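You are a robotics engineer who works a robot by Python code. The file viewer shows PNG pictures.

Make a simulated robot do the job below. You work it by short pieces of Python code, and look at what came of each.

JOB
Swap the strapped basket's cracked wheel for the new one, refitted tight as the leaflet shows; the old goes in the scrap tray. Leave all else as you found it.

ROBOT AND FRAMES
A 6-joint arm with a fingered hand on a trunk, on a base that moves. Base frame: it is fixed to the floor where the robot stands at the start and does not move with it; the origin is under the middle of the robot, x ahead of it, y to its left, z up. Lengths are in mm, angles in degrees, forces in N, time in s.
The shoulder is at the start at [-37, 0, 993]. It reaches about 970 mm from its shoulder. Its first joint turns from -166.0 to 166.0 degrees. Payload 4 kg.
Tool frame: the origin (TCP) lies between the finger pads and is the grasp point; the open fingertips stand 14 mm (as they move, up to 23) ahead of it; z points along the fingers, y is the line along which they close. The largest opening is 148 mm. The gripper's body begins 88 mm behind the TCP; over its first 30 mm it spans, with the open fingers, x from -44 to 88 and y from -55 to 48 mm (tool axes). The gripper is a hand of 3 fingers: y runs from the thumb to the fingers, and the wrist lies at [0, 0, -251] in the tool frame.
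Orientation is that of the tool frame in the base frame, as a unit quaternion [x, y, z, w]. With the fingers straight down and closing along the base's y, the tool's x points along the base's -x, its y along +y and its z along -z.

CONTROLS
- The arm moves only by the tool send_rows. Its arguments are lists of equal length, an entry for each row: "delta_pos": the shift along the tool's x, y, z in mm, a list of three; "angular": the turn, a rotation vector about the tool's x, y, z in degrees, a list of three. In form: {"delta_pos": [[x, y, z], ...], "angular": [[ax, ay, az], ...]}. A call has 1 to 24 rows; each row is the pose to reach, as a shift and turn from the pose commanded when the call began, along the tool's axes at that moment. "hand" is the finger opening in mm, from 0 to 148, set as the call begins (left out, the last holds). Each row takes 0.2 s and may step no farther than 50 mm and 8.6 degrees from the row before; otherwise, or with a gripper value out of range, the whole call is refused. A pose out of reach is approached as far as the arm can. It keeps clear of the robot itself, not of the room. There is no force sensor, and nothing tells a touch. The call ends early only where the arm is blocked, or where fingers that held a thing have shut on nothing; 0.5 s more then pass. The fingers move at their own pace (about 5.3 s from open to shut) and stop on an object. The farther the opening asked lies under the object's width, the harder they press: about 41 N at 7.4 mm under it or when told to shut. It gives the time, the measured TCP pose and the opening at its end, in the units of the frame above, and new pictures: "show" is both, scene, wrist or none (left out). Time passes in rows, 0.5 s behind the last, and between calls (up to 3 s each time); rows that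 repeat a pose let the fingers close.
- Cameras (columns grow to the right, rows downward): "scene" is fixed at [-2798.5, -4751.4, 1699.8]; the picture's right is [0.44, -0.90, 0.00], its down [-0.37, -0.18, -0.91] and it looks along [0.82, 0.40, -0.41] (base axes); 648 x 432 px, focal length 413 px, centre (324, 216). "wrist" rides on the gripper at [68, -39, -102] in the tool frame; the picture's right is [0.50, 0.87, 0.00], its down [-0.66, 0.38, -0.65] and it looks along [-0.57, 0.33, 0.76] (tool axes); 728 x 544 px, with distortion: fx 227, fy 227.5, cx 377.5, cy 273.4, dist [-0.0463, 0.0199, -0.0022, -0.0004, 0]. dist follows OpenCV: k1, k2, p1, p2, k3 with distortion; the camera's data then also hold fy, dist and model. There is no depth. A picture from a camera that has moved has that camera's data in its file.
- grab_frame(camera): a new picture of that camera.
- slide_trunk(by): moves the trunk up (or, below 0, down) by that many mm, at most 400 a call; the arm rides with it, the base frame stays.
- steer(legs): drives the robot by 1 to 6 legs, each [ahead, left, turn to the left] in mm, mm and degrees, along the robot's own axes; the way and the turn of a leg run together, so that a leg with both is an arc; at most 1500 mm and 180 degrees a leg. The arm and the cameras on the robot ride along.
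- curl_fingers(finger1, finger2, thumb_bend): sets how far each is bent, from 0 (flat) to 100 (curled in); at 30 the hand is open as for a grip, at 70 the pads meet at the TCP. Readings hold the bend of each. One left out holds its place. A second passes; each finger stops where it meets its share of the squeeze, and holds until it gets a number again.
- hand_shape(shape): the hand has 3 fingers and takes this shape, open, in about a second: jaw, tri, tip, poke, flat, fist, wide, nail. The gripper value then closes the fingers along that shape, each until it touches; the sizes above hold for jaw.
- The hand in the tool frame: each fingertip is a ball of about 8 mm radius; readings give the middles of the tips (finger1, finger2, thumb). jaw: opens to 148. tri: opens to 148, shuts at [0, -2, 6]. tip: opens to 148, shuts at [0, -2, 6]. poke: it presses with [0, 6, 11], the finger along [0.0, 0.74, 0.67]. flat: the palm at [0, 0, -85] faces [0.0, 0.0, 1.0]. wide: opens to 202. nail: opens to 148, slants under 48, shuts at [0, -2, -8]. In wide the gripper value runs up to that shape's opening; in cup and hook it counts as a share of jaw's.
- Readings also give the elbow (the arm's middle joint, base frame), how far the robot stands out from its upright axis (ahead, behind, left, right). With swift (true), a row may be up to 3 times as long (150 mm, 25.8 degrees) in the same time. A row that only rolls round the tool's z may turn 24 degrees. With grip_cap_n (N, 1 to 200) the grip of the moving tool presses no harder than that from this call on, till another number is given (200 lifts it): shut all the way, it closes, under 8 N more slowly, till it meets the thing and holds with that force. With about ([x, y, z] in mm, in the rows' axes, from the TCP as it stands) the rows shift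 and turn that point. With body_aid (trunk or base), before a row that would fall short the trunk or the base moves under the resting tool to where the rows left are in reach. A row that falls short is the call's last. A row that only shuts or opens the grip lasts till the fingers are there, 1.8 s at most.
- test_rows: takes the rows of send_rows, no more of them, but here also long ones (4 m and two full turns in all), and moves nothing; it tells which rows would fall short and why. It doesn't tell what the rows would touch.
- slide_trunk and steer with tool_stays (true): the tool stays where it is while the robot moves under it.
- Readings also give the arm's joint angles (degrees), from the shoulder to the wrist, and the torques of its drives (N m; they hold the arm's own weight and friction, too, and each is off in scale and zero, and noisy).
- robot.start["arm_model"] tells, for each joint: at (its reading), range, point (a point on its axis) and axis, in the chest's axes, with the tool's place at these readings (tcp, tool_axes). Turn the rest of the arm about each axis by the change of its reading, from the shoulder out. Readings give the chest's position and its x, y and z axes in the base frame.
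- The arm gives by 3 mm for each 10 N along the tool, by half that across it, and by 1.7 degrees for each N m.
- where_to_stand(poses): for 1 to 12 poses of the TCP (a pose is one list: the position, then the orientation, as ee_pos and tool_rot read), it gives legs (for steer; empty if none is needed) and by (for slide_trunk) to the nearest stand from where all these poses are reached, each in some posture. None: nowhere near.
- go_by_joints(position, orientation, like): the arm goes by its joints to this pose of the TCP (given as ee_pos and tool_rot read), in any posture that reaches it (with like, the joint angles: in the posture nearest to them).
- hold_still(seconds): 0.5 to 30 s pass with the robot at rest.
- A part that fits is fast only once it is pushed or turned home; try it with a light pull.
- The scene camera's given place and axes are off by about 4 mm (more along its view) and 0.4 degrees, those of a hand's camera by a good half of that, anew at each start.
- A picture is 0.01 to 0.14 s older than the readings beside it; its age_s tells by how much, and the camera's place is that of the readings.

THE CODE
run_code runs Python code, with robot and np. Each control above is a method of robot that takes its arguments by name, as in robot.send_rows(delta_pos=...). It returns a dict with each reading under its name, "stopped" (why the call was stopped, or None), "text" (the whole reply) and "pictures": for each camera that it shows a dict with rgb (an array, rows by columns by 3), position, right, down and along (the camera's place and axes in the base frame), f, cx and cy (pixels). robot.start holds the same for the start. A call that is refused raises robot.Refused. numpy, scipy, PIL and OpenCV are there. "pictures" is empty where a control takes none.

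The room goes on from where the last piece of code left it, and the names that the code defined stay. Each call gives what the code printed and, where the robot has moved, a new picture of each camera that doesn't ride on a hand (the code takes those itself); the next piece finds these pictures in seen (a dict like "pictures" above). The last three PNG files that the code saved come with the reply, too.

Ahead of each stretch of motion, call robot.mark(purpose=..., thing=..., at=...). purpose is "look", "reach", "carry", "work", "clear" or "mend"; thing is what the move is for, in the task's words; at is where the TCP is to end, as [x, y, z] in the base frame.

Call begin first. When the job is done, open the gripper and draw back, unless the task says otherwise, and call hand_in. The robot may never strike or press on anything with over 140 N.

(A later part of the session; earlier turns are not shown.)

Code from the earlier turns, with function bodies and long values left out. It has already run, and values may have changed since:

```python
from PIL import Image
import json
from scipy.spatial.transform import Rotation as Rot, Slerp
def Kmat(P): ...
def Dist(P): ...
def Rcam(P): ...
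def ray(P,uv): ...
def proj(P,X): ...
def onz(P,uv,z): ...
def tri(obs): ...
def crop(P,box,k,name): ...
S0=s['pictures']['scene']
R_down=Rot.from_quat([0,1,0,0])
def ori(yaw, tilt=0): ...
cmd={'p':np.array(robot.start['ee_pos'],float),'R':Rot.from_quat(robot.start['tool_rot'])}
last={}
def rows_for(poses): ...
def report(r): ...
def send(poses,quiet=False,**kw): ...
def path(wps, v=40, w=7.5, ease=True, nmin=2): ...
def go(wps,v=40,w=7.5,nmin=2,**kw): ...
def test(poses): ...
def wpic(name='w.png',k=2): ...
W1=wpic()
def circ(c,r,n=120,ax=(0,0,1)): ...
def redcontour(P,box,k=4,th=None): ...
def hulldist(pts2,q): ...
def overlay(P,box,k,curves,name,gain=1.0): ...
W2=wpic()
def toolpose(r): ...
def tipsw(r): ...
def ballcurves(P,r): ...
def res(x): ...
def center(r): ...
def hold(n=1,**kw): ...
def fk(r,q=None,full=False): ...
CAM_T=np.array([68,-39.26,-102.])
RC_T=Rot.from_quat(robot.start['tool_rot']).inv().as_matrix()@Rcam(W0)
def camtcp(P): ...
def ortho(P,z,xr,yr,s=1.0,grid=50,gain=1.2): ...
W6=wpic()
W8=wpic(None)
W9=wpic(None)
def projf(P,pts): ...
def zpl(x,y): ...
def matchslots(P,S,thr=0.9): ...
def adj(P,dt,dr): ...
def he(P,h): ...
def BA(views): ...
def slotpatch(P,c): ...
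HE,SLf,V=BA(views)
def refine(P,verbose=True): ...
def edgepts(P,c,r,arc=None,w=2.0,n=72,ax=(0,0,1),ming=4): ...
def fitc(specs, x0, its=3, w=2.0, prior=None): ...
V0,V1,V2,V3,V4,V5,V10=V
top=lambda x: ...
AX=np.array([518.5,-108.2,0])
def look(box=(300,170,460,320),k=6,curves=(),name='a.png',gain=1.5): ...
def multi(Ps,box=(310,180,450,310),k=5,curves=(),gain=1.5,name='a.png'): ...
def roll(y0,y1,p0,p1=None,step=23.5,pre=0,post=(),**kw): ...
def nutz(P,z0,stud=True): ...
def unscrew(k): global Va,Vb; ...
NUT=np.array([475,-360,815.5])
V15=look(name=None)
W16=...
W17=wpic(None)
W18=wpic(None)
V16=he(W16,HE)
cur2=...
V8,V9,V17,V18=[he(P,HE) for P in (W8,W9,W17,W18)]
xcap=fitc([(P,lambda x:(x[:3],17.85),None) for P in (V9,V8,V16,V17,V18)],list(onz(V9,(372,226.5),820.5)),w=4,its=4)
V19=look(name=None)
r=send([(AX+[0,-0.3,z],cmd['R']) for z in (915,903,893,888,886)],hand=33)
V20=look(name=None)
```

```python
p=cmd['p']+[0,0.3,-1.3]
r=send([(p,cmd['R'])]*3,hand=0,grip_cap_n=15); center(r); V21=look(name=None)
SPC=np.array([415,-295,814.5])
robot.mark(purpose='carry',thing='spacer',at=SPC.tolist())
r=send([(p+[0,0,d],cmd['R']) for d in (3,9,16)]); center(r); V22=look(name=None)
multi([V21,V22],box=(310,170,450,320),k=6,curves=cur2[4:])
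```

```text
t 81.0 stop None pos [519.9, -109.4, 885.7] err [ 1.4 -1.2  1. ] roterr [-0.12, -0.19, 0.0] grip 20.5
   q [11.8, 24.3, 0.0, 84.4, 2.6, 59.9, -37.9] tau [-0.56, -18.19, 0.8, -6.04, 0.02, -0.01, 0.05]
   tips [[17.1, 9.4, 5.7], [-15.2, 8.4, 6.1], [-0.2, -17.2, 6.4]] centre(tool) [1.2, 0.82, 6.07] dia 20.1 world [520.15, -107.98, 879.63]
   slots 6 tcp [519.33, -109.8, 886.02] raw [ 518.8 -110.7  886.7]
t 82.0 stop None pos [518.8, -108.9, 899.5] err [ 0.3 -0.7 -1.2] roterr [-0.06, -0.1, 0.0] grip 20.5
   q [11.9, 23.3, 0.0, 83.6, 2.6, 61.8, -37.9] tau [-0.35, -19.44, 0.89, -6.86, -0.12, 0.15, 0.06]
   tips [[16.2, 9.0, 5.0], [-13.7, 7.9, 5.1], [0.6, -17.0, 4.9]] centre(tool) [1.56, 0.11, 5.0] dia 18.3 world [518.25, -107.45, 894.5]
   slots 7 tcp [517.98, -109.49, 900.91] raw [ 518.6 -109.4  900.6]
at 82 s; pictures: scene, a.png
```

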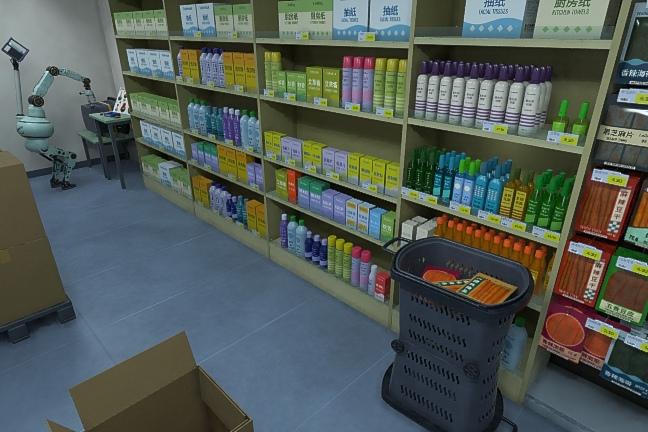

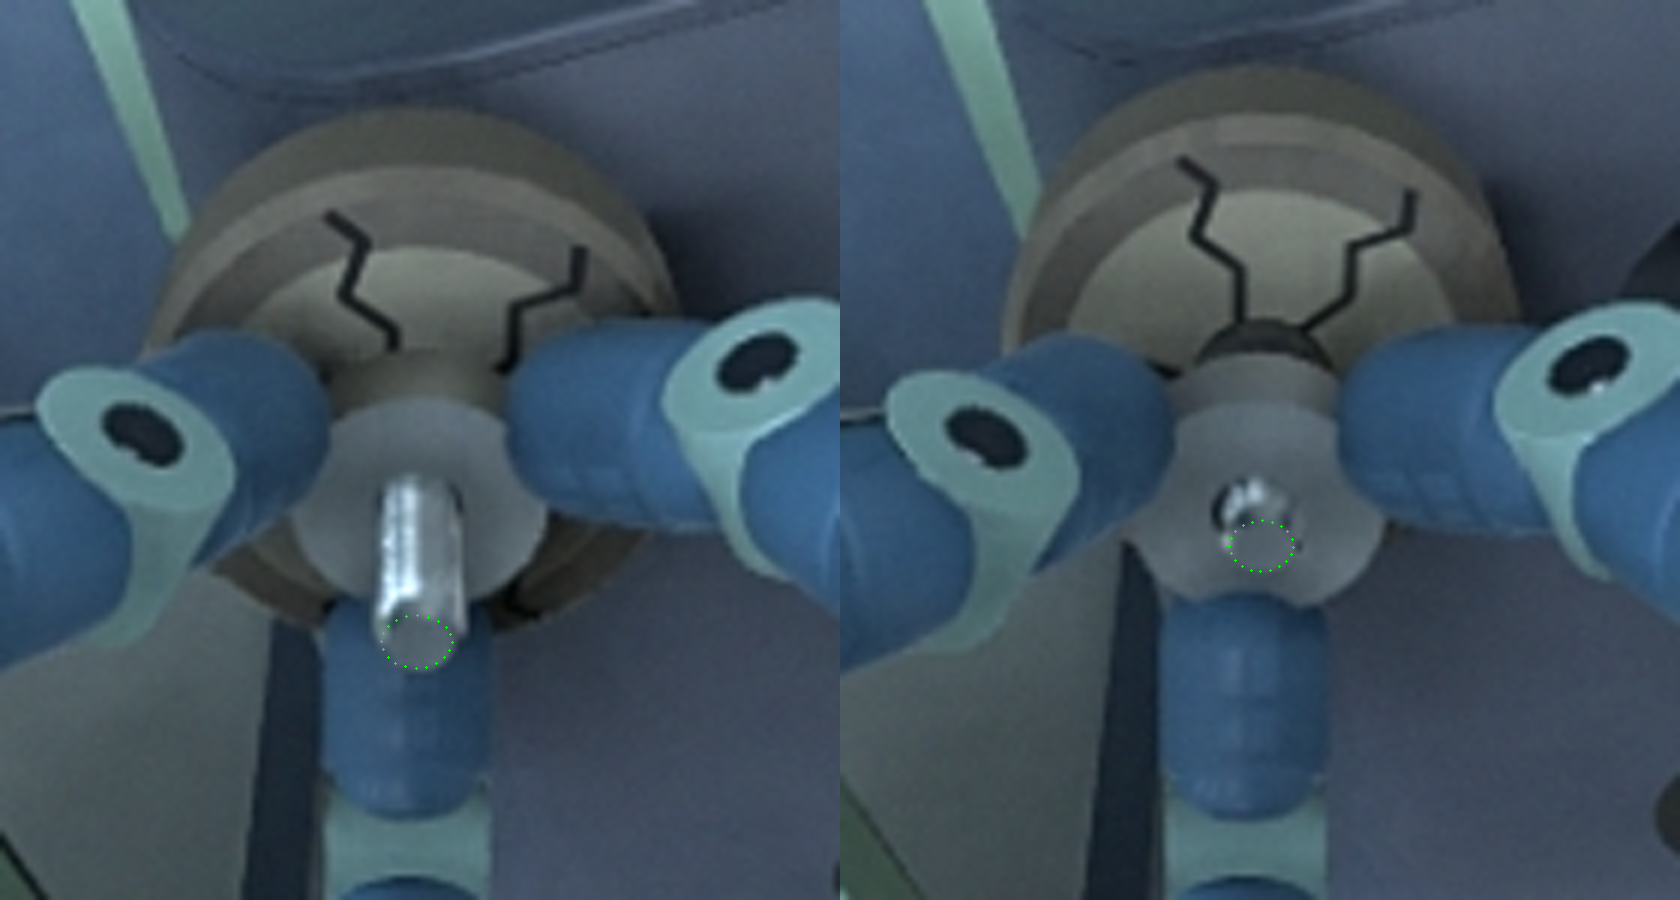

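```python
p=cmd['p'].copy()
ps=[(p+[0,0,d],cmd['R']) for d in (6,14,24)]
sv=dict(cmd); cmd['p']=ps[-1][0]
ps+=path([([514,-116,940],ori(-66)),([440,-255,905],ori(-76)),(SPC+[0,0,25],ori(-80)),(SPC+[0,0,10],ori(-80))],v=34); cmd.update(sv)
r=send(ps); center(r); W23=wpic(None); print(camtcp(W23))
if r['grip_width']>15:
    r=send([(SPC+[0,0,d],cmd['R']) for d in (4,0.5)]); W24=wpic(None); print(camtcp(W24))
    robot.mark(purpose='clear',thing='spacer',at=(SPC+[0,0,35]).tolist())
    r=send([(SPC+[0,0,d],cmd['R']) for d in (0.5,1.5,7,18,35)],hand=50); center(r); W25=wpic(); print(camtcp(W25))
    multi([W23,W24,W25],box=(320,180,440,310),k=5)
```

```text
t 85.3 stop None pos [416.4, -296.4, 824.6] err [ 1.4 -1.4  0.1] roterr [0.01, -0.16, 0.23] grip 20.5
   q [34.8, 27.0, 0.0, 94.0, 8.6, 49.6, -50.0] tau [1.54, -18.9, 0.79, -5.98, -0.05, -0.05, -0.06]
   tips [[16.2, 9.0, 5.0], [-13.7, 7.9, 5.1], [0.6, -17.0, 4.9]] centre(tool) [1.56, 0.11, 5.0] dia 18.3 world [416.24, -294.85, 819.6]
[ 415.7 -297.2  825.5]
t 86.2 stop None pos [416.6, -296.1, 814.9] err [ 1.6 -1.1 -0.1] roterr [-0.15, -0.18, 0.23] grip 20.5
   q [34.5, 27.8, 0.0, 94.4, 8.7, 48.4, -49.9] tau [1.84, -19.41, 0.81, -5.93, -0.13, 0.13, -0.05]
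[ 415.6 -295.9  815.8]
t 88.5 stop None pos [415.5, -294.7, 850.2] err [0.5 0.3 0.7] roterr [0.01, -0.16, 0.23] grip 50.7
   q [34.9, 24.8, 0.0, 93.1, 8.3, 52.7, -49.6] tau [0.55, -18.92, 1.01, -5.59, -0.14, 0.02, 0.05]
   tips [[28.8, 17.0, 6.0], [-29.1, 15.7, 6.5], [-0.4, -32.7, 6.0]] centre(tool) [0.21, 0.37, 6.17] dia 50.2 world [415.84, -294.43, 844.03]
[ 416.9 -296.3  851.4]
at 88 s; pictures: scene, w.png, a.png
```

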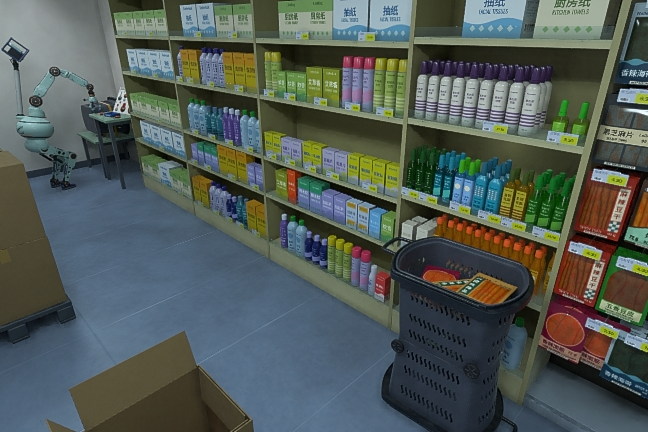

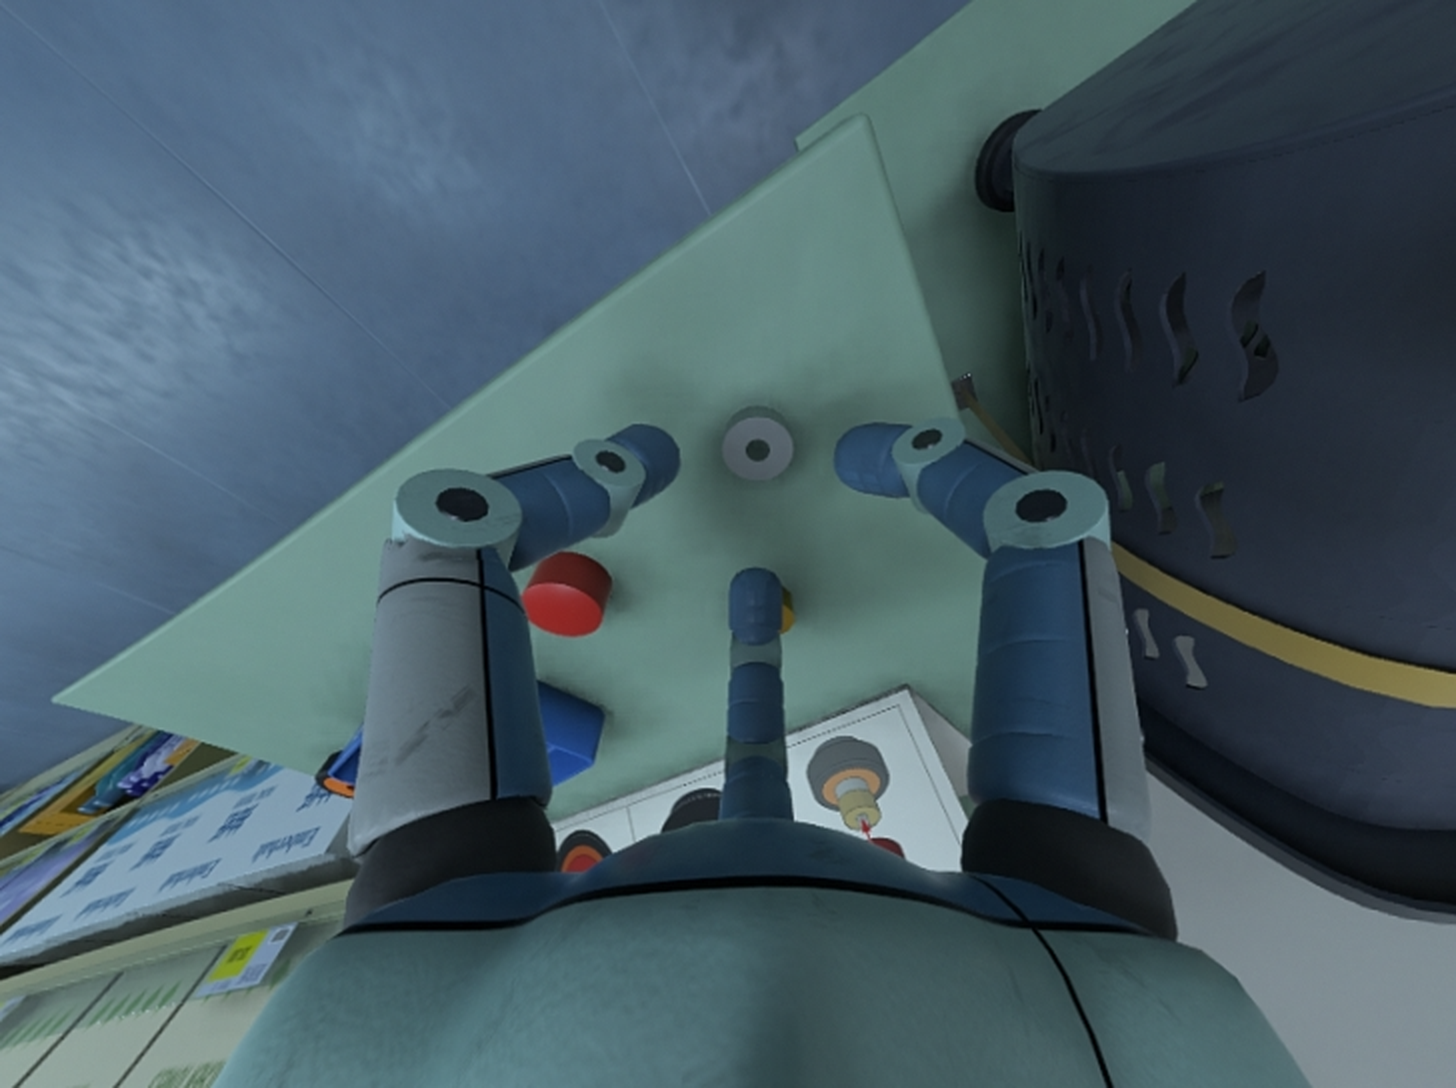

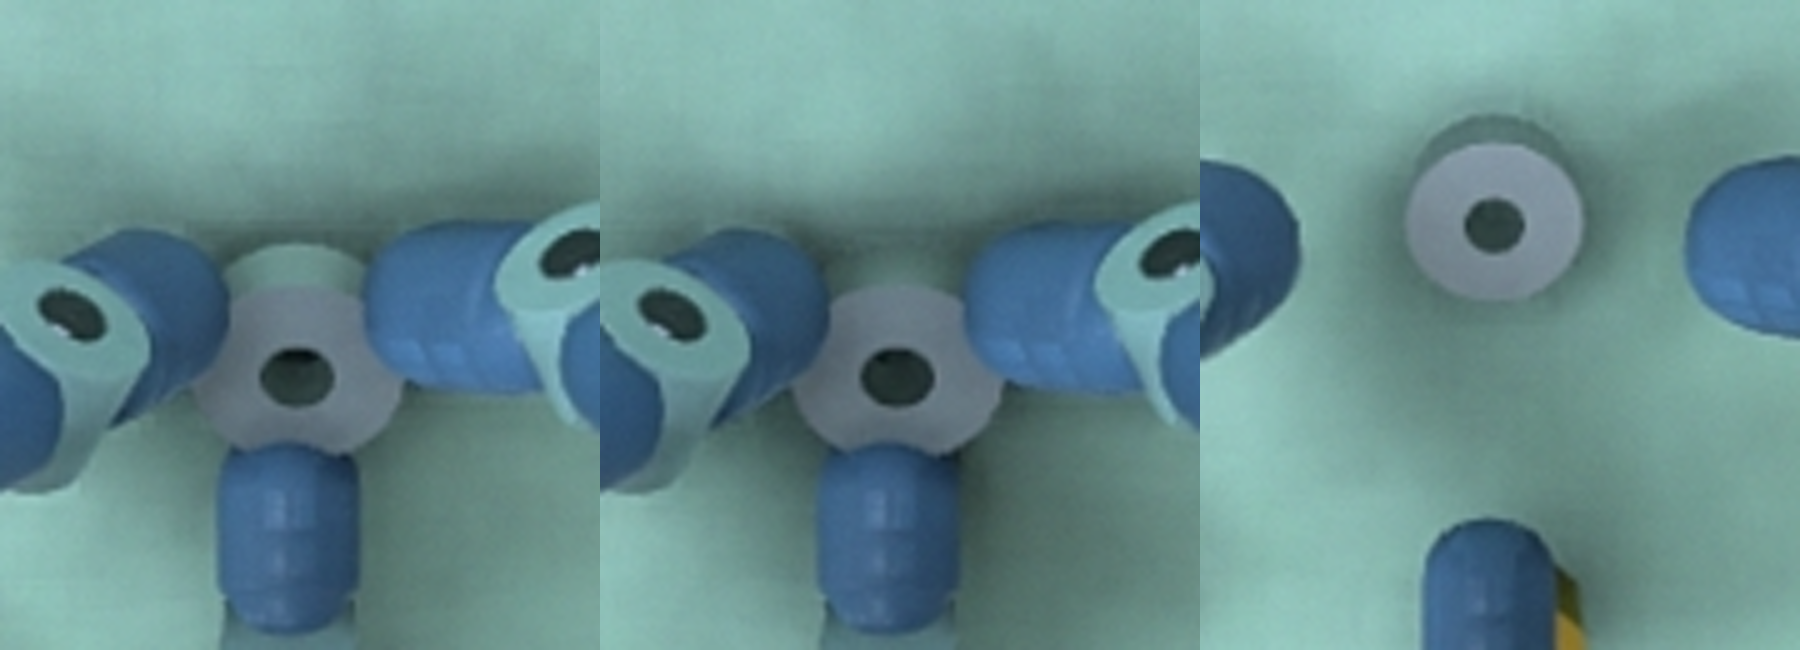

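```python
V25=he(W25,HE)
xspc=fitc([(V25,lambda x:([x[0],x[1],810.5],12.55),None)],list(onz(V25,(378.5,224.5),810.5)[:2]),w=3)
robot.mark(purpose='reach',thing='cracked wheel',at=[518.5,-108.3,868])
r=go([([430,-270,900],ori(-78)),([500,-140,938],ori(-68)),(AX+[0,0,915],ori(-65))],v=34,hand=74); V26=look(name=None)
e=V26['tcp']-cmd['p']
r=send([(AX+[0,0.3,z],cmd['R']) for z in (907,892,878,870,867.5)]); center(r); V27=look(name=None)
multi([V26,V27],box=(300,160,460,330),k=5,curves=cur2[2:])
```

```text
fit [417.52, -295.97] n [72] mad 0.19
t 91.0 stop None pos [522.5, -108.5, 917.1] err [ 4.  -0.3  2.1] roterr [0.0, 0.0, -0.09] grip 73.7
   q [11.9, 22.8, 0.0, 81.6, 2.5, 64.5, -37.6] tau [0.33, -20.03, 0.95, -6.59, -0.03, -0.02, 0.0]
   slots 7 tcp [520.71, -108.73, 917.68] raw [ 520.5 -108.3  917.3]
t 92.5 stop None pos [518.3, -106.6, 867.4] err [-0.2  1.3 -0.1] roterr [0.0, 0.0, -0.09] grip 73.7
   q [11.7, 25.4, 0.0, 85.7, 2.6, 57.7, -37.7] tau [0.1, -20.32, 0.94, -5.89, -0.03, -0.01, -0.04]
   tips [[38.3, 21.3, 6.3], [-38.0, 22.0, 6.1], [0.2, -45.0, 5.5]] centre(tool) [-0.06, -0.76, 5.97] dia 72.5 world [517.64, -106.97, 861.43]
   slots 5 tcp [517.96, -108.16, 868.31] raw [ 517.1 -107.2  868.6]
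at 92 s; pictures: scene, a.png
```

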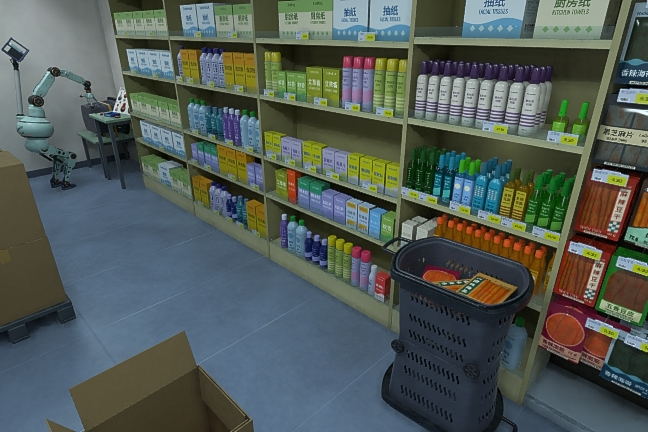

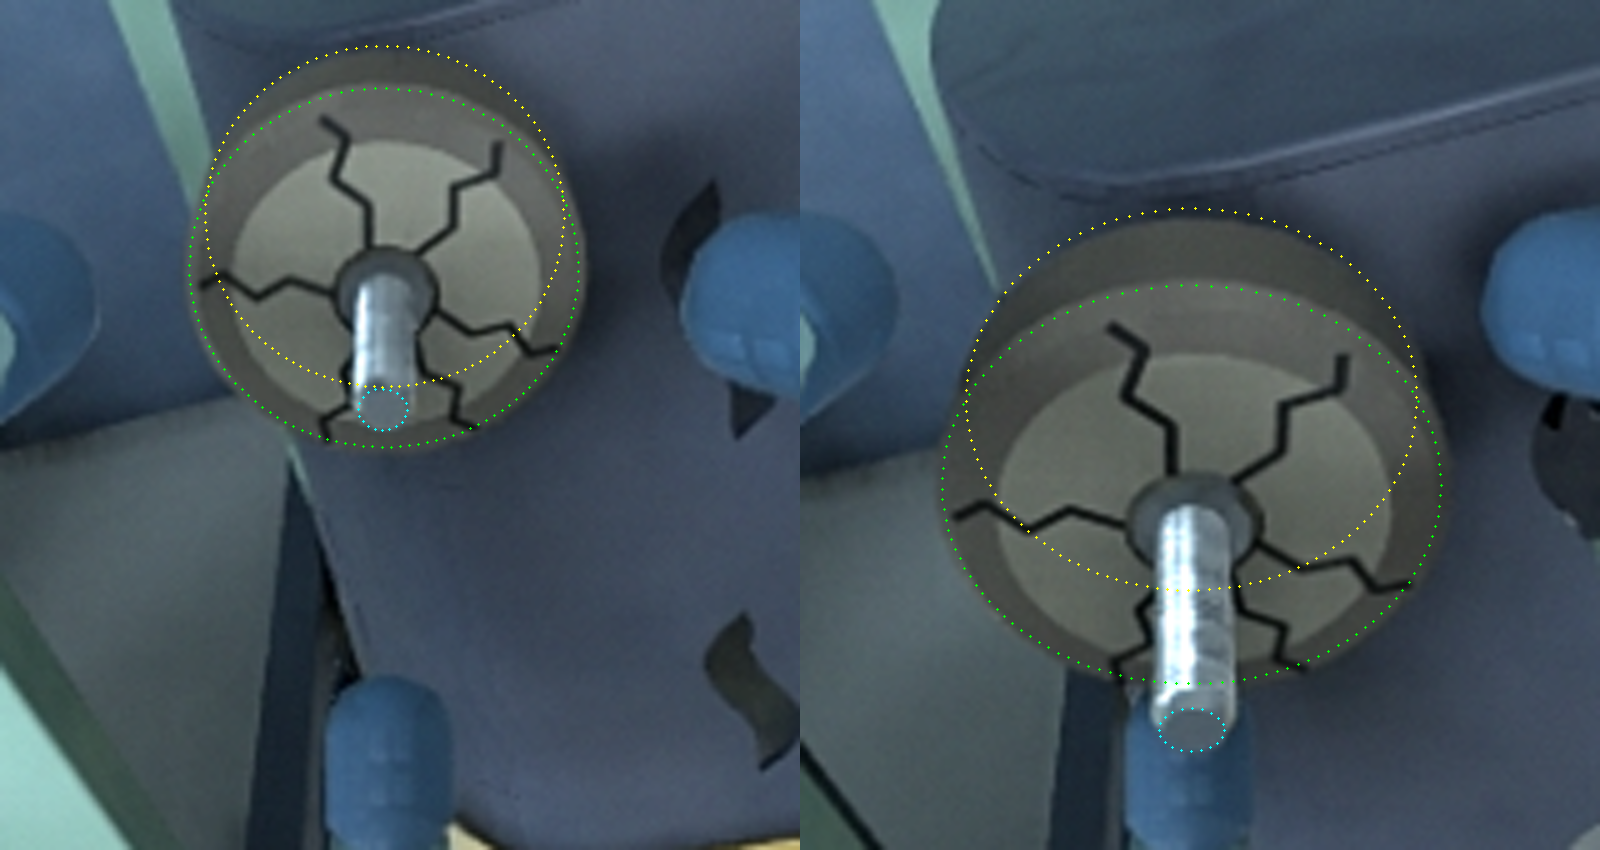

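```python
p=cmd['p']+[0.3,0,0]
r=send([(p,cmd['R'])]*4,hand=0,grip_cap_n=20); center(r); V28=look(name=None)
robot.mark(purpose='carry',thing='cracked wheel',at=[405,-585,820])
r=send([(p+[0,0,d],cmd['R']) for d in (2,6,12,19,28,40,53,65,72)]); center(r); V29=look(name=None)
multi([V28,V29],box=(300,160,460,330),k=5,curves=cur2[2:])
V6=he(W6,HE)
print('rim far-back',tri([(V2,(103,331.5)),(V6,(318.5,413))]))
print('rim near-front',tri([(V2,(52,258.5)),(V6,(277,331)),(V5,(37,265))]))
for uv in [(52,258.5),(148.5,305),(103,331.5),(4,297)]: print(onz(V2,uv,836))
print('new wheel',tri([(V1,(164,228)),(V2,(27.5,312)),(V5,(13.5,319))]),onz(V1,(164,228),821.5),onz(V2,(27.5,312),821.5))
```

```text
t 94.4 stop None pos [518.4, -106.6, 867.3] err [-0.4  1.3 -0.2] roterr [0.0, 0.0, -0.09] grip 52.3
   q [11.6, 25.4, 0.0, 85.7, 2.6, 57.7, -37.7] tau [-0.86, -20.63, 0.9, -7.05, 0.18, -0.48, 0.0]
   tips [[28.6, 16.4, 5.0], [-29.1, 18.4, 5.2], [0.3, -32.6, 4.8]] centre(tool) [-0.83, 0.72, 5.0] dia 50.7 world [519.41, -107.05, 862.3]
   slots 5 tcp [518.04, -108.13, 868.21] raw [ 517.1 -107.1  868.5]
t 96.7 stop None pos [519.0, -108.3, 939.2] err [ 0.2 -0.4 -0.3] roterr [0.0, 0.0, -0.09] grip 52.4
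   q [12.1, 21.3, 0.0, 80.2, 2.5, 67.4, -37.7] tau [-0.05, -19.42, 0.95, -6.92, -0.11, 0.15, 0.0]
   tips [[28.9, 17.1, 5.3], [-30.4, 16.9, 5.3], [0.3, -32.6, 4.8]] centre(tool) [-0.7, 1.05, 5.13] dia 51.3 world [520.25, -108.49, 934.07]
   slots 8 tcp [518.74, -108.91, 940.41] raw [ 518.6 -108.4  940.6]
rim far-back (array([ 450.4, -630. ,  840.7]), [0.153467916902639, 0.15346791690255537])
rim near-front (array([ 366.8, -469.3,  848.8]), [0.3399143774258141, 0.8657995302640363, 0.6338712466496355])
[ 361.3 -493.8  836. ]
[ 464.5 -499.2  836. ]
[ 450.3 -642.8  836. ]
[ 348.1 -634.7  836. ]
new wheel (array([ 364.9, -706.7,  819. ]), [1.3564954628576795, 0.3899306114393886, 1.137041859391616]) [ 363.6 -700.4  821.5] [ 366.2 -699.9  821.5]
at 97 s; pictures: scene, a.png
```

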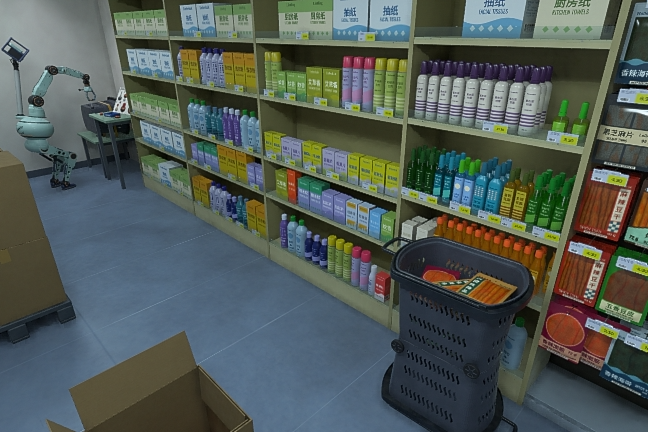

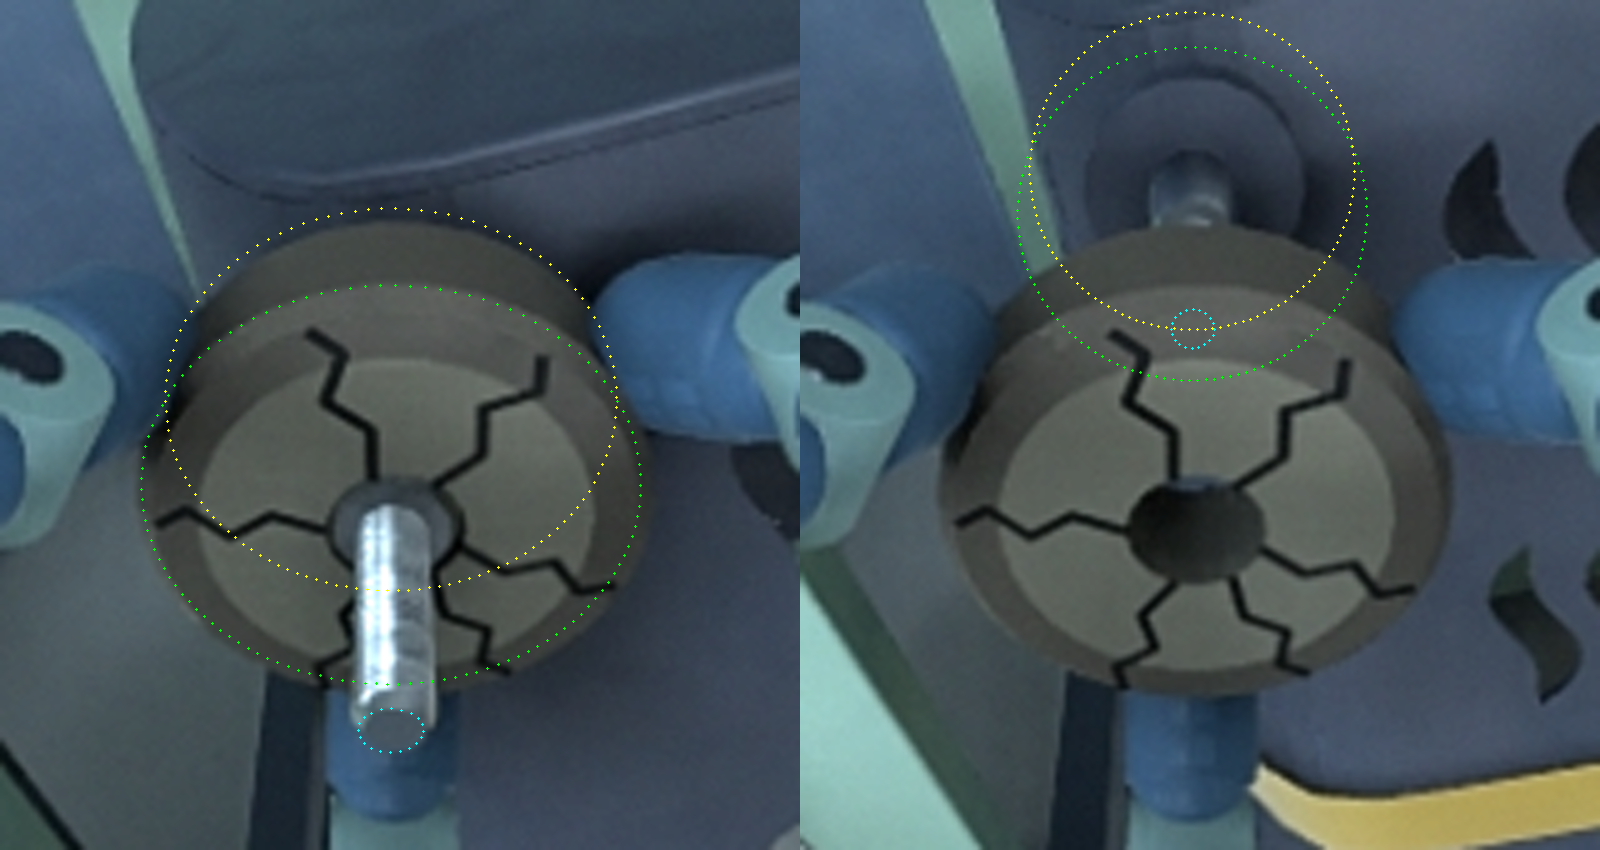

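```python
def toolcam(P):
    Q=dict(P); Q['position']=CAM_T.copy(); Q['right'],Q['down'],Q['along']=RC_T.T; return he(Q,HE)
def fingerpt(P,uv,d=(0.866,0.5,0),off=10):
    o,v=ray(toolcam(P),uv); d=np.array(d); n=np.cross(d,[0,0,1]); n*=np.sign(n@o)
    X=o+v*(off-n@o)/(n@v); return round(X@d,1),round(X[2],1)
print('open70 ',fingerpt(W2,(477.5,214)),fingerpt(W2,(535,251),off=11.5))
print('open50 ',fingerpt(W25,(463,219.3)),fingerpt(W25,(520.3,252.3),off=11.5))
print('open148',fingerpt(W1,(542,191.5)),fingerpt(W1,(559,250),off=11.5))
tg=([408,-555,895],ori(-95))
test([tg,([408,-555,820],ori(-95)),([365,-702,817],ori(-95))])
r=go([([470,-300,945],ori(-80)),tg],v=38); W30=wpic(); V30=he(W30,HE); print(camtcp(W30))
```

```text
open70  (np.float64(54.2), np.float64(-14.5)) (np.float64(60.7), np.float64(-47.5))
open50  (np.float64(48.3), np.float64(-13.5)) (np.float64(57.3), np.float64(-45.8))
open148 (np.float64(77.1), np.float64(-18.9)) (np.float64(65.6), np.float64(-50.5))
would fall short: row 1, 3 (row 1: the arm is stretched; short by 5.0 mm and 0.0 degrees; no clear posture reaches the last pose from here; it does with the base 0.0 mm ahead and -200.0 to the left; with body_aid the robot looks for a place from which the rows are in reach)
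fingertips at the last pose, as now bent (base frame): [[385.0, -675.0, 813.0], [380.0, -734.0, 813.0], [333.0, -699.0, 813.0]]
t 100.4 stop None pos [409.4, -549.4, 895.9] err [1.4 5.6 0.9] roterr [-0.08, -0.08, 0.06] grip 52.4
   q [53.4, 65.6, 0.0, 10.7, 9.2, 96.6, -46.8] tau [3.11, -25.45, 0.76, -6.93, -0.11, 0.15, 0.0]
[ 410.3 -549.2  897.9]
at 100 s; pictures: scene, w.png
```

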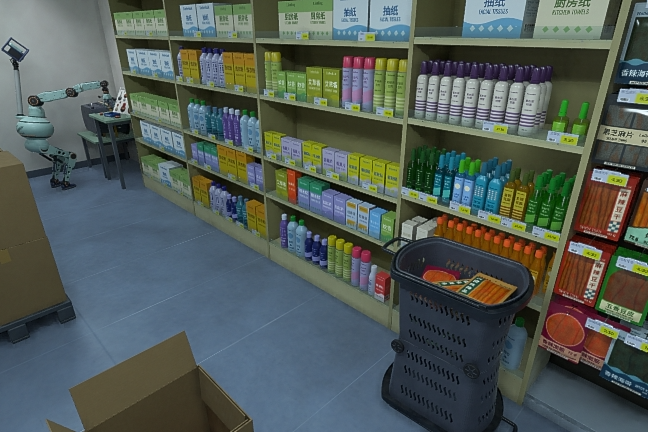

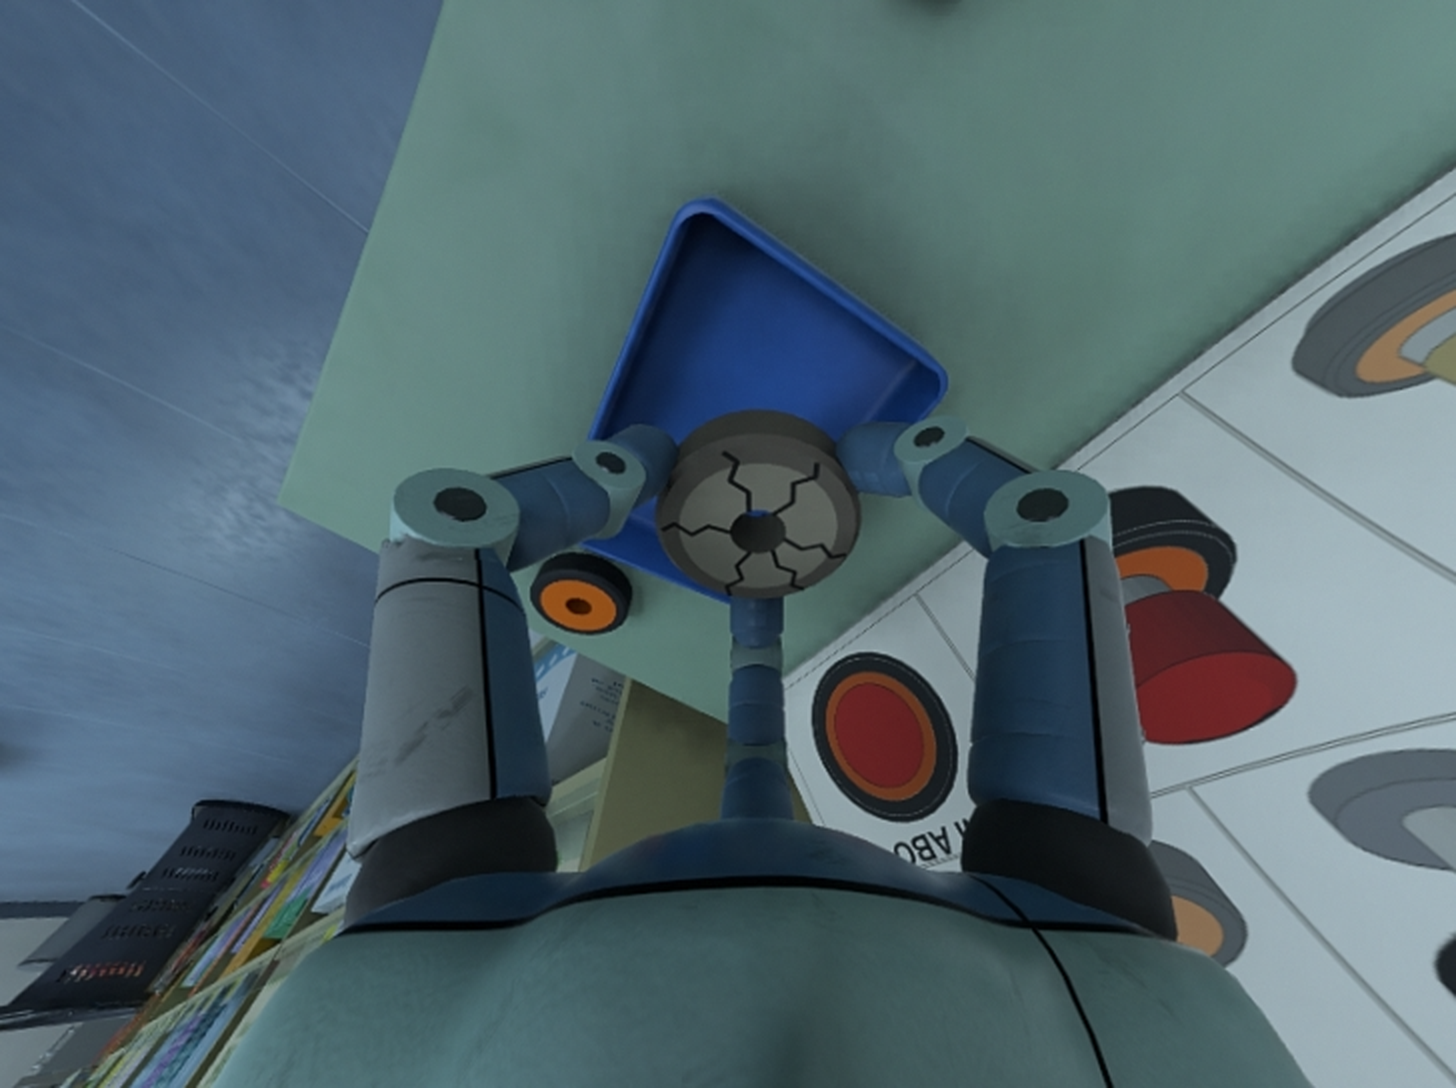

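```python
print('tray corner',tri([(V2,(52,258.5)),(V30,(346,101)),(V5,(37,265))]))
print('tray corner2',tri([(V2,(148.5,305)),(V30,(473,193))]))
xw0=tri([(V1,(164,228)),(V2,(27.5,312)),(V30,(288.7,302.3))]);print(xw0)
for n,uv,y in [('knee',(76.5,156),-150),('knee',(76.5,156),-200),('belly',(54,129),-100)]:
    o,d=ray(S0,uv); print(n,o+d*(y-o[1])/d[1])
print('toe',onz(S0,(76,186),0))
q=ori(-95).as_quat().tolist()
print(robot.where_to_stand(poses=[[365,-702,817]+q,[365,-702,900]+q,[518,-108,945]+ori(-65).as_quat().tolist()])['text'])
print(r['text'])
Image.fromarray(np.hstack([ortho(P,838,(310,510),(-690,-450),3,grid=20) for P in (V30,V2)])).save('a.png')
print('shelf edge',tri([(V2,(73,337)),(V30,(314,339))]))
```

```text
tray corner (array([ 362.4, -494. ,  836.1]), [1.20970218175288, 2.2119860309463246, 1.0124921557970143])
tray corner2 (array([ 466.5, -505.6,  834.2]), [2.2789703177517864, 2.278970317751908])
(array([ 365.3, -708. ,  817.9]), [1.4606344587147382, 0.6180932730059608, 1.570455497323466])
knee [ 132.6 -150.   364.3]
knee [ 100.7 -200.   378.8]
belly [  -9.2 -100.   701. ]
toe [ 81.8 -76.2   0. ]
legs: [[75.0, -225.0, 0.0]]
by: 100.0
time_s: 100.4
ee_pos: [409.4, -549.4, 895.9]
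tool_rot: [0.737, 0.676, 0.0, 0.001]
grip_width: 52.4
shape: jaw
bend: [56.0, 56.0, 56.0]
fingertips: [[28.3, 15.9, 4.7], [-30.4, 16.9, 5.3], [0.3, -32.6, 4.8]]
joint angles: [53.4, 65.6, 0.0, 10.7, 9.2, 96.6, -46.8]
joint torques: [3.11, -25.45, 0.76, -6.93, -0.11, 0.15, 0.0]
elbow: [194.4, -288.3, 1071.1]
out of reach, approached as far as the arm can: row 16 (row 16: the arm is stretched; short by 6.0 mm and 0.0 degrees)
joints allow a turn about the tool's z of: [220.0, -120.0]
trunk travel left (down, up): [-142.0, 174.0]
robot x, y, heading: [0.3, -2.3, 0.0]
stands out: [465.0, 316.0, 360.0, 618.0]
chest position: [-65.8, 0.4, 1001.2]
chest axes: [[0.9801, 0.0, -0.1983], [0.0, 1.0, 0.0001], [0.1983, -0.0001, 0.9801]]
shelf edge (array([ 421.4, -807.6,  798.2]), [2.935801080951363, 2.935801080951447])
at 100 s; pictures: scene, a.png
```

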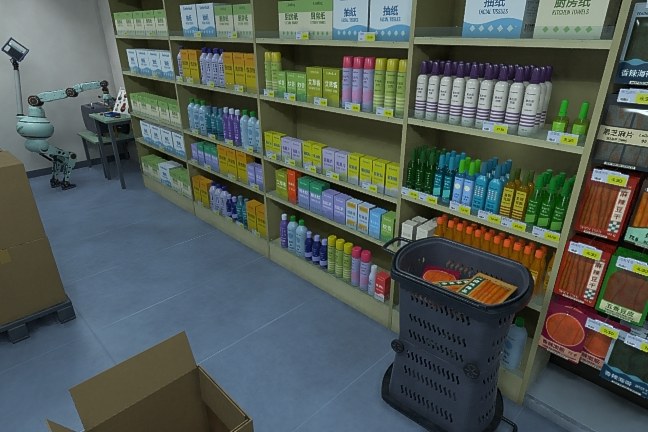

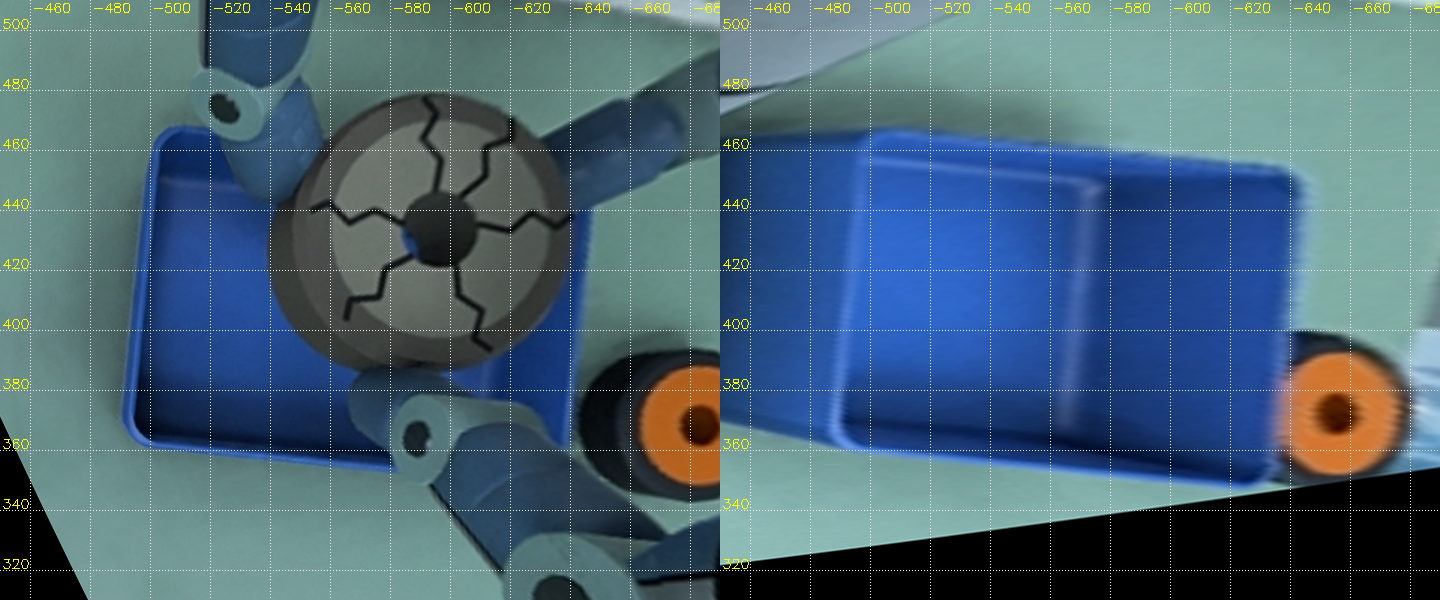

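```python
robot.mark(purpose='carry',thing='cracked wheel',at=[418,-571,822])
r=robot.steer(legs=[[0,-190,0]],tool_stays=True); print(r['text'])
W31=wpic(); V31=he(W31,HE); print(camtcp(W31))
Image.fromarray(np.hstack([ortho(P,835,(310,510),(-690,-450),3,grid=20) for P in (V30,V31)])).save('a.png')
```

```text
time_s: 101.3
ee_pos: [411.3, -548.4, 895.6]
tool_rot: [0.737, 0.676, 0.0, 0.001]
grip_width: 52.4
shape: jaw
bend: [56.0, 56.0, 56.0]
fingertips: [[28.3, 15.9, 4.7], [-30.4, 16.9, 5.3], [0.3, -32.6, 4.8]]
joint angles: [53.2, 69.9, 0.0, 1.6, 9.4, 101.3, -45.9]
joint torques: [3.33, -26.45, 1.06, -6.17, -0.16, -0.01, 0.0]
elbow: [195.8, -293.4, 1040.8]
trunk travel left (down, up): [-143.0, 174.0]
robot x, y, heading: [-0.8, -1.7, 0.2]
stands out: [465.0, 316.0, 361.0, 614.0]
chest position: [-68.1, -3.4, 998.3]
chest axes: [[0.9801, -0.0001, -0.1987], [0.0, 1.0, -0.0002], [0.1987, 0.0002, 0.9801]]
cut short: leg 1
[ 410.2 -550.3  897.8]
at 101 s; pictures: scene, w.png, a.png
```

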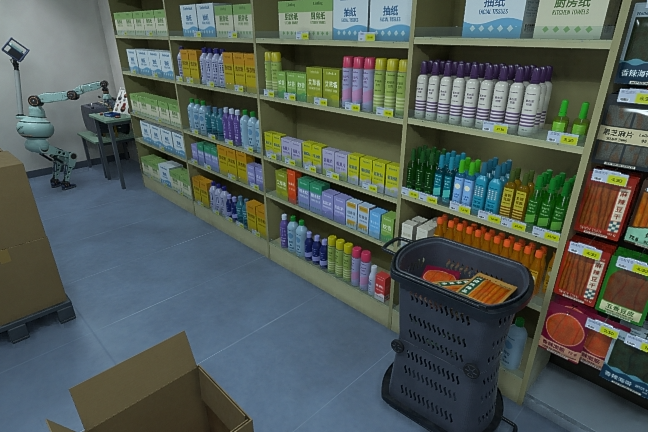

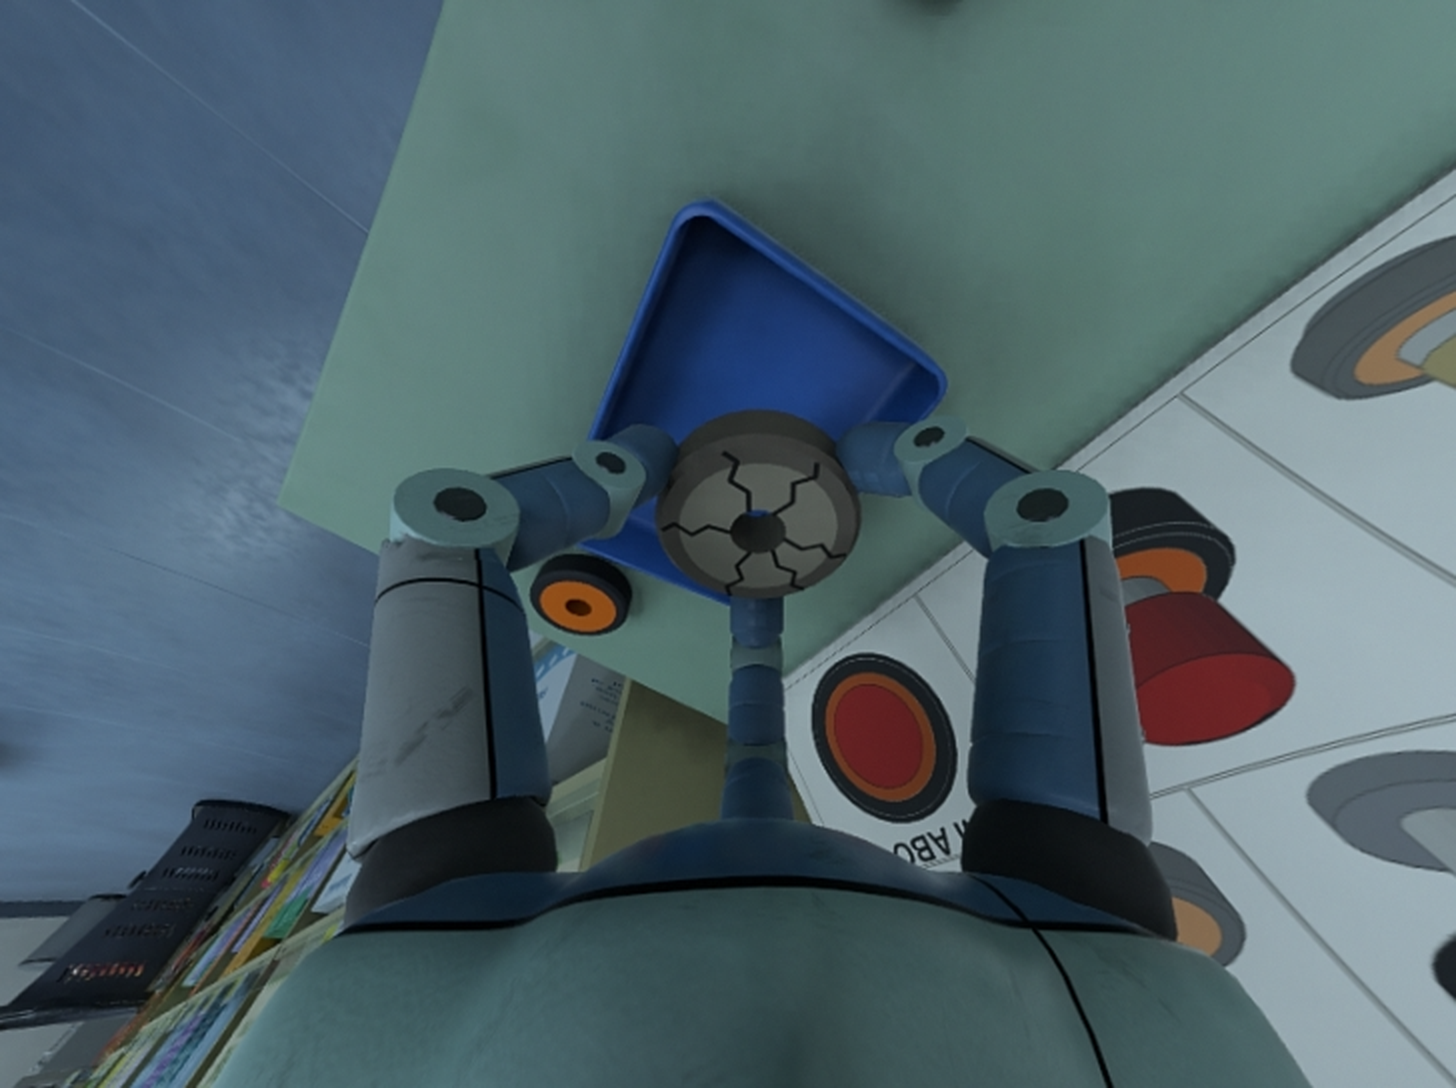

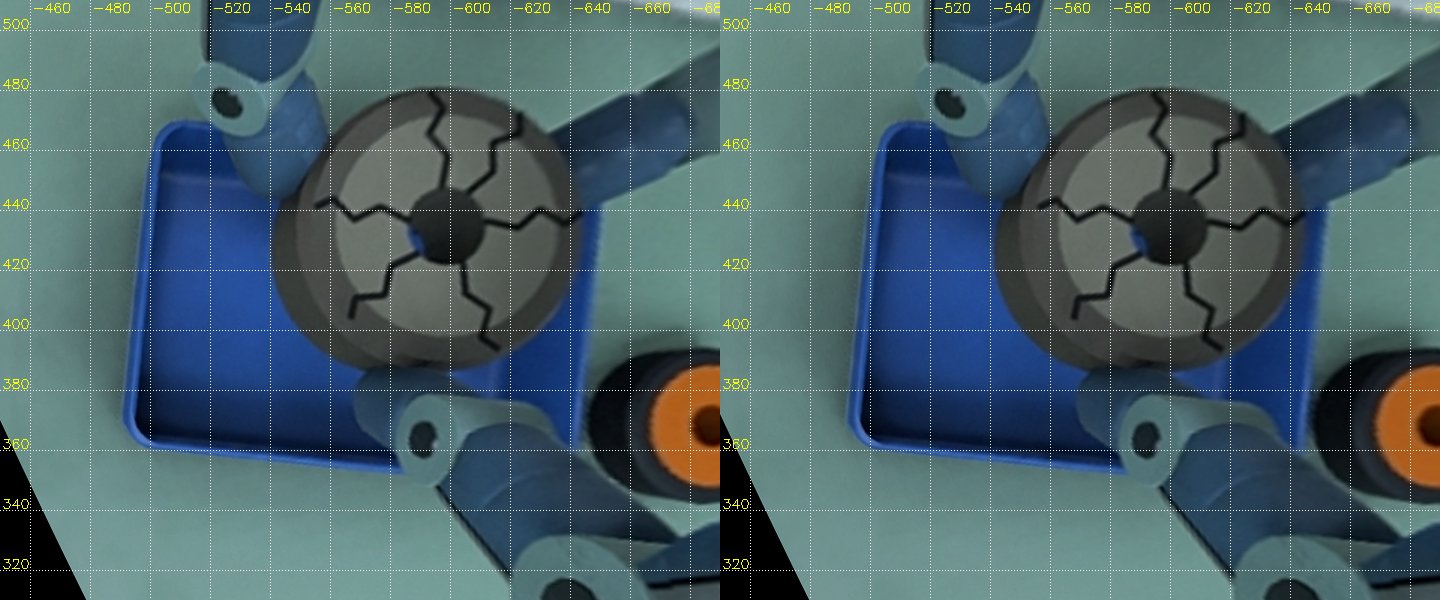

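```python
print(r['stopped'])
import re
def tipsat(dp,an):
    t=robot.test_rows(delta_pos=[dp],angular=[an])
    k=[k for k in t if k.startswith('fingertips')]
    return np.array(t[k[0]]) if k else np.array(json.loads(re.search(r'\(base frame\): (\[\[.*\]\])',t['text']).group(1)))
def getcmd():
    a=np.mean([tipsat([0,0,0],[0,0,t]).mean(0) for t in (-90,-30,30,90,150,210)],axis=0)
    b=tipsat([0,0,0],[0,0,0]).mean(0)
    M=np.array([tipsat((1000*e).tolist(),[0,0,0]).mean(0)-b for e in np.eye(3)]).T/1000
    return a,Rot.from_matrix(M)
a,Rr=getcmd(); print(a,cmd['p'],np.round(np.degrees((Rr*cmd['R'].inv()).as_rotvec()),2).tolist())
```

```text
None
[ 410.1 -548.3  891. ] [ 408. -555.  895.] [-0.06, -0.09, 0.16]
at 101 s; pictures: scene
```

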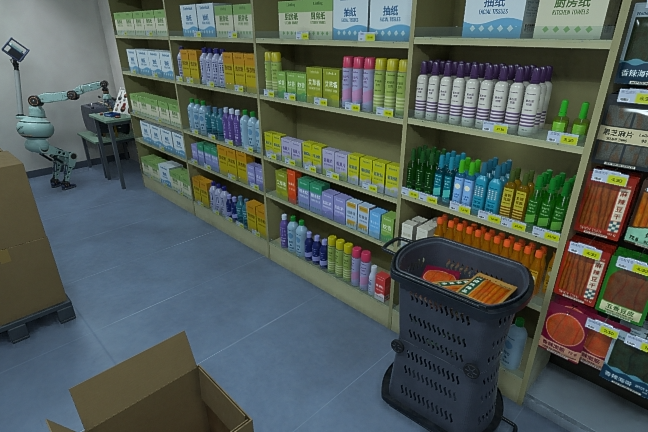

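```python
def sync():
    a,Rr=getcmd(); z=np.mean(np.array(last['r']['fingertips'])[:,2])
    cmd['p']=a-Rr.apply([0,0,z]); cmd['R']=Rr; print('   cmd',cmd['p'],np.round(np.degrees((Rr*R_down.inv()).as_rotvec()),2).tolist())
sync()
r=go([([402,-515,888],ori(-95))],v=20)
r=robot.steer(legs=[[0,-190,0]],tool_stays=True); print(r['text']); last['r']=r; sync()
W31=wpic(); V31=he(W31,HE); print(camtcp(W31))
Image.fromarray(np.hstack([ortho(P,835,(310,510),(-690,-450),3,grid=20) for P in (V30,V31)])).save('a.png')
```

```text
cmd [ 410.  -548.3  895.9] [0.03, -0.12, -94.84]
t 101.5 stop None pos [411.3, -548.6, 895.5] err [  9.3 -33.6   7.5] roterr [-0.08, -0.08, 0.06] grip 52.4
   q [53.2, 69.9, 0.0, 1.5, 9.4, 101.4, -45.9] tau [2.82, -25.89, 0.86, -6.31, -0.13, 0.12, 0.03]
time_s: 102.3
ee_pos: [410.8, -549.2, 896.8]
tool_rot: [0.737, 0.676, 0.0, 0.0]
grip_width: 52.4
shape: jaw
bend: [56.0, 56.0, 56.0]
fingertips: [[28.3, 17.1, 5.0], [-30.4, 16.9, 5.3], [0.3, -32.6, 4.8]]
joint angles: [53.0, 70.1, 0.0, 1.1, 9.3, 101.6, -45.7]
joint torques: [3.28, -26.16, 0.84, -6.65, -0.18, 0.11, 0.05]
elbow: [197.3, -297.5, 1040.9]
trunk travel left (down, up): [-143.0, 174.0]
robot x, y, heading: [-2.3, -6.3, -0.4]
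stands out: [466.0, 316.0, 361.0, 612.0]
chest position: [-66.8, -5.9, 1000.1]
chest axes: [[0.9801, -0.0001, -0.1987], [0.0, 1.0, -0.0002], [0.1987, 0.0002, 0.9801]]
cut short: leg 1
   cmd [ 411. -549.  896.] [0.03, -0.06, -94.87]
[ 410.7 -549.4  897.7]
at 102 s; pictures: scene, w.png, a.png
```

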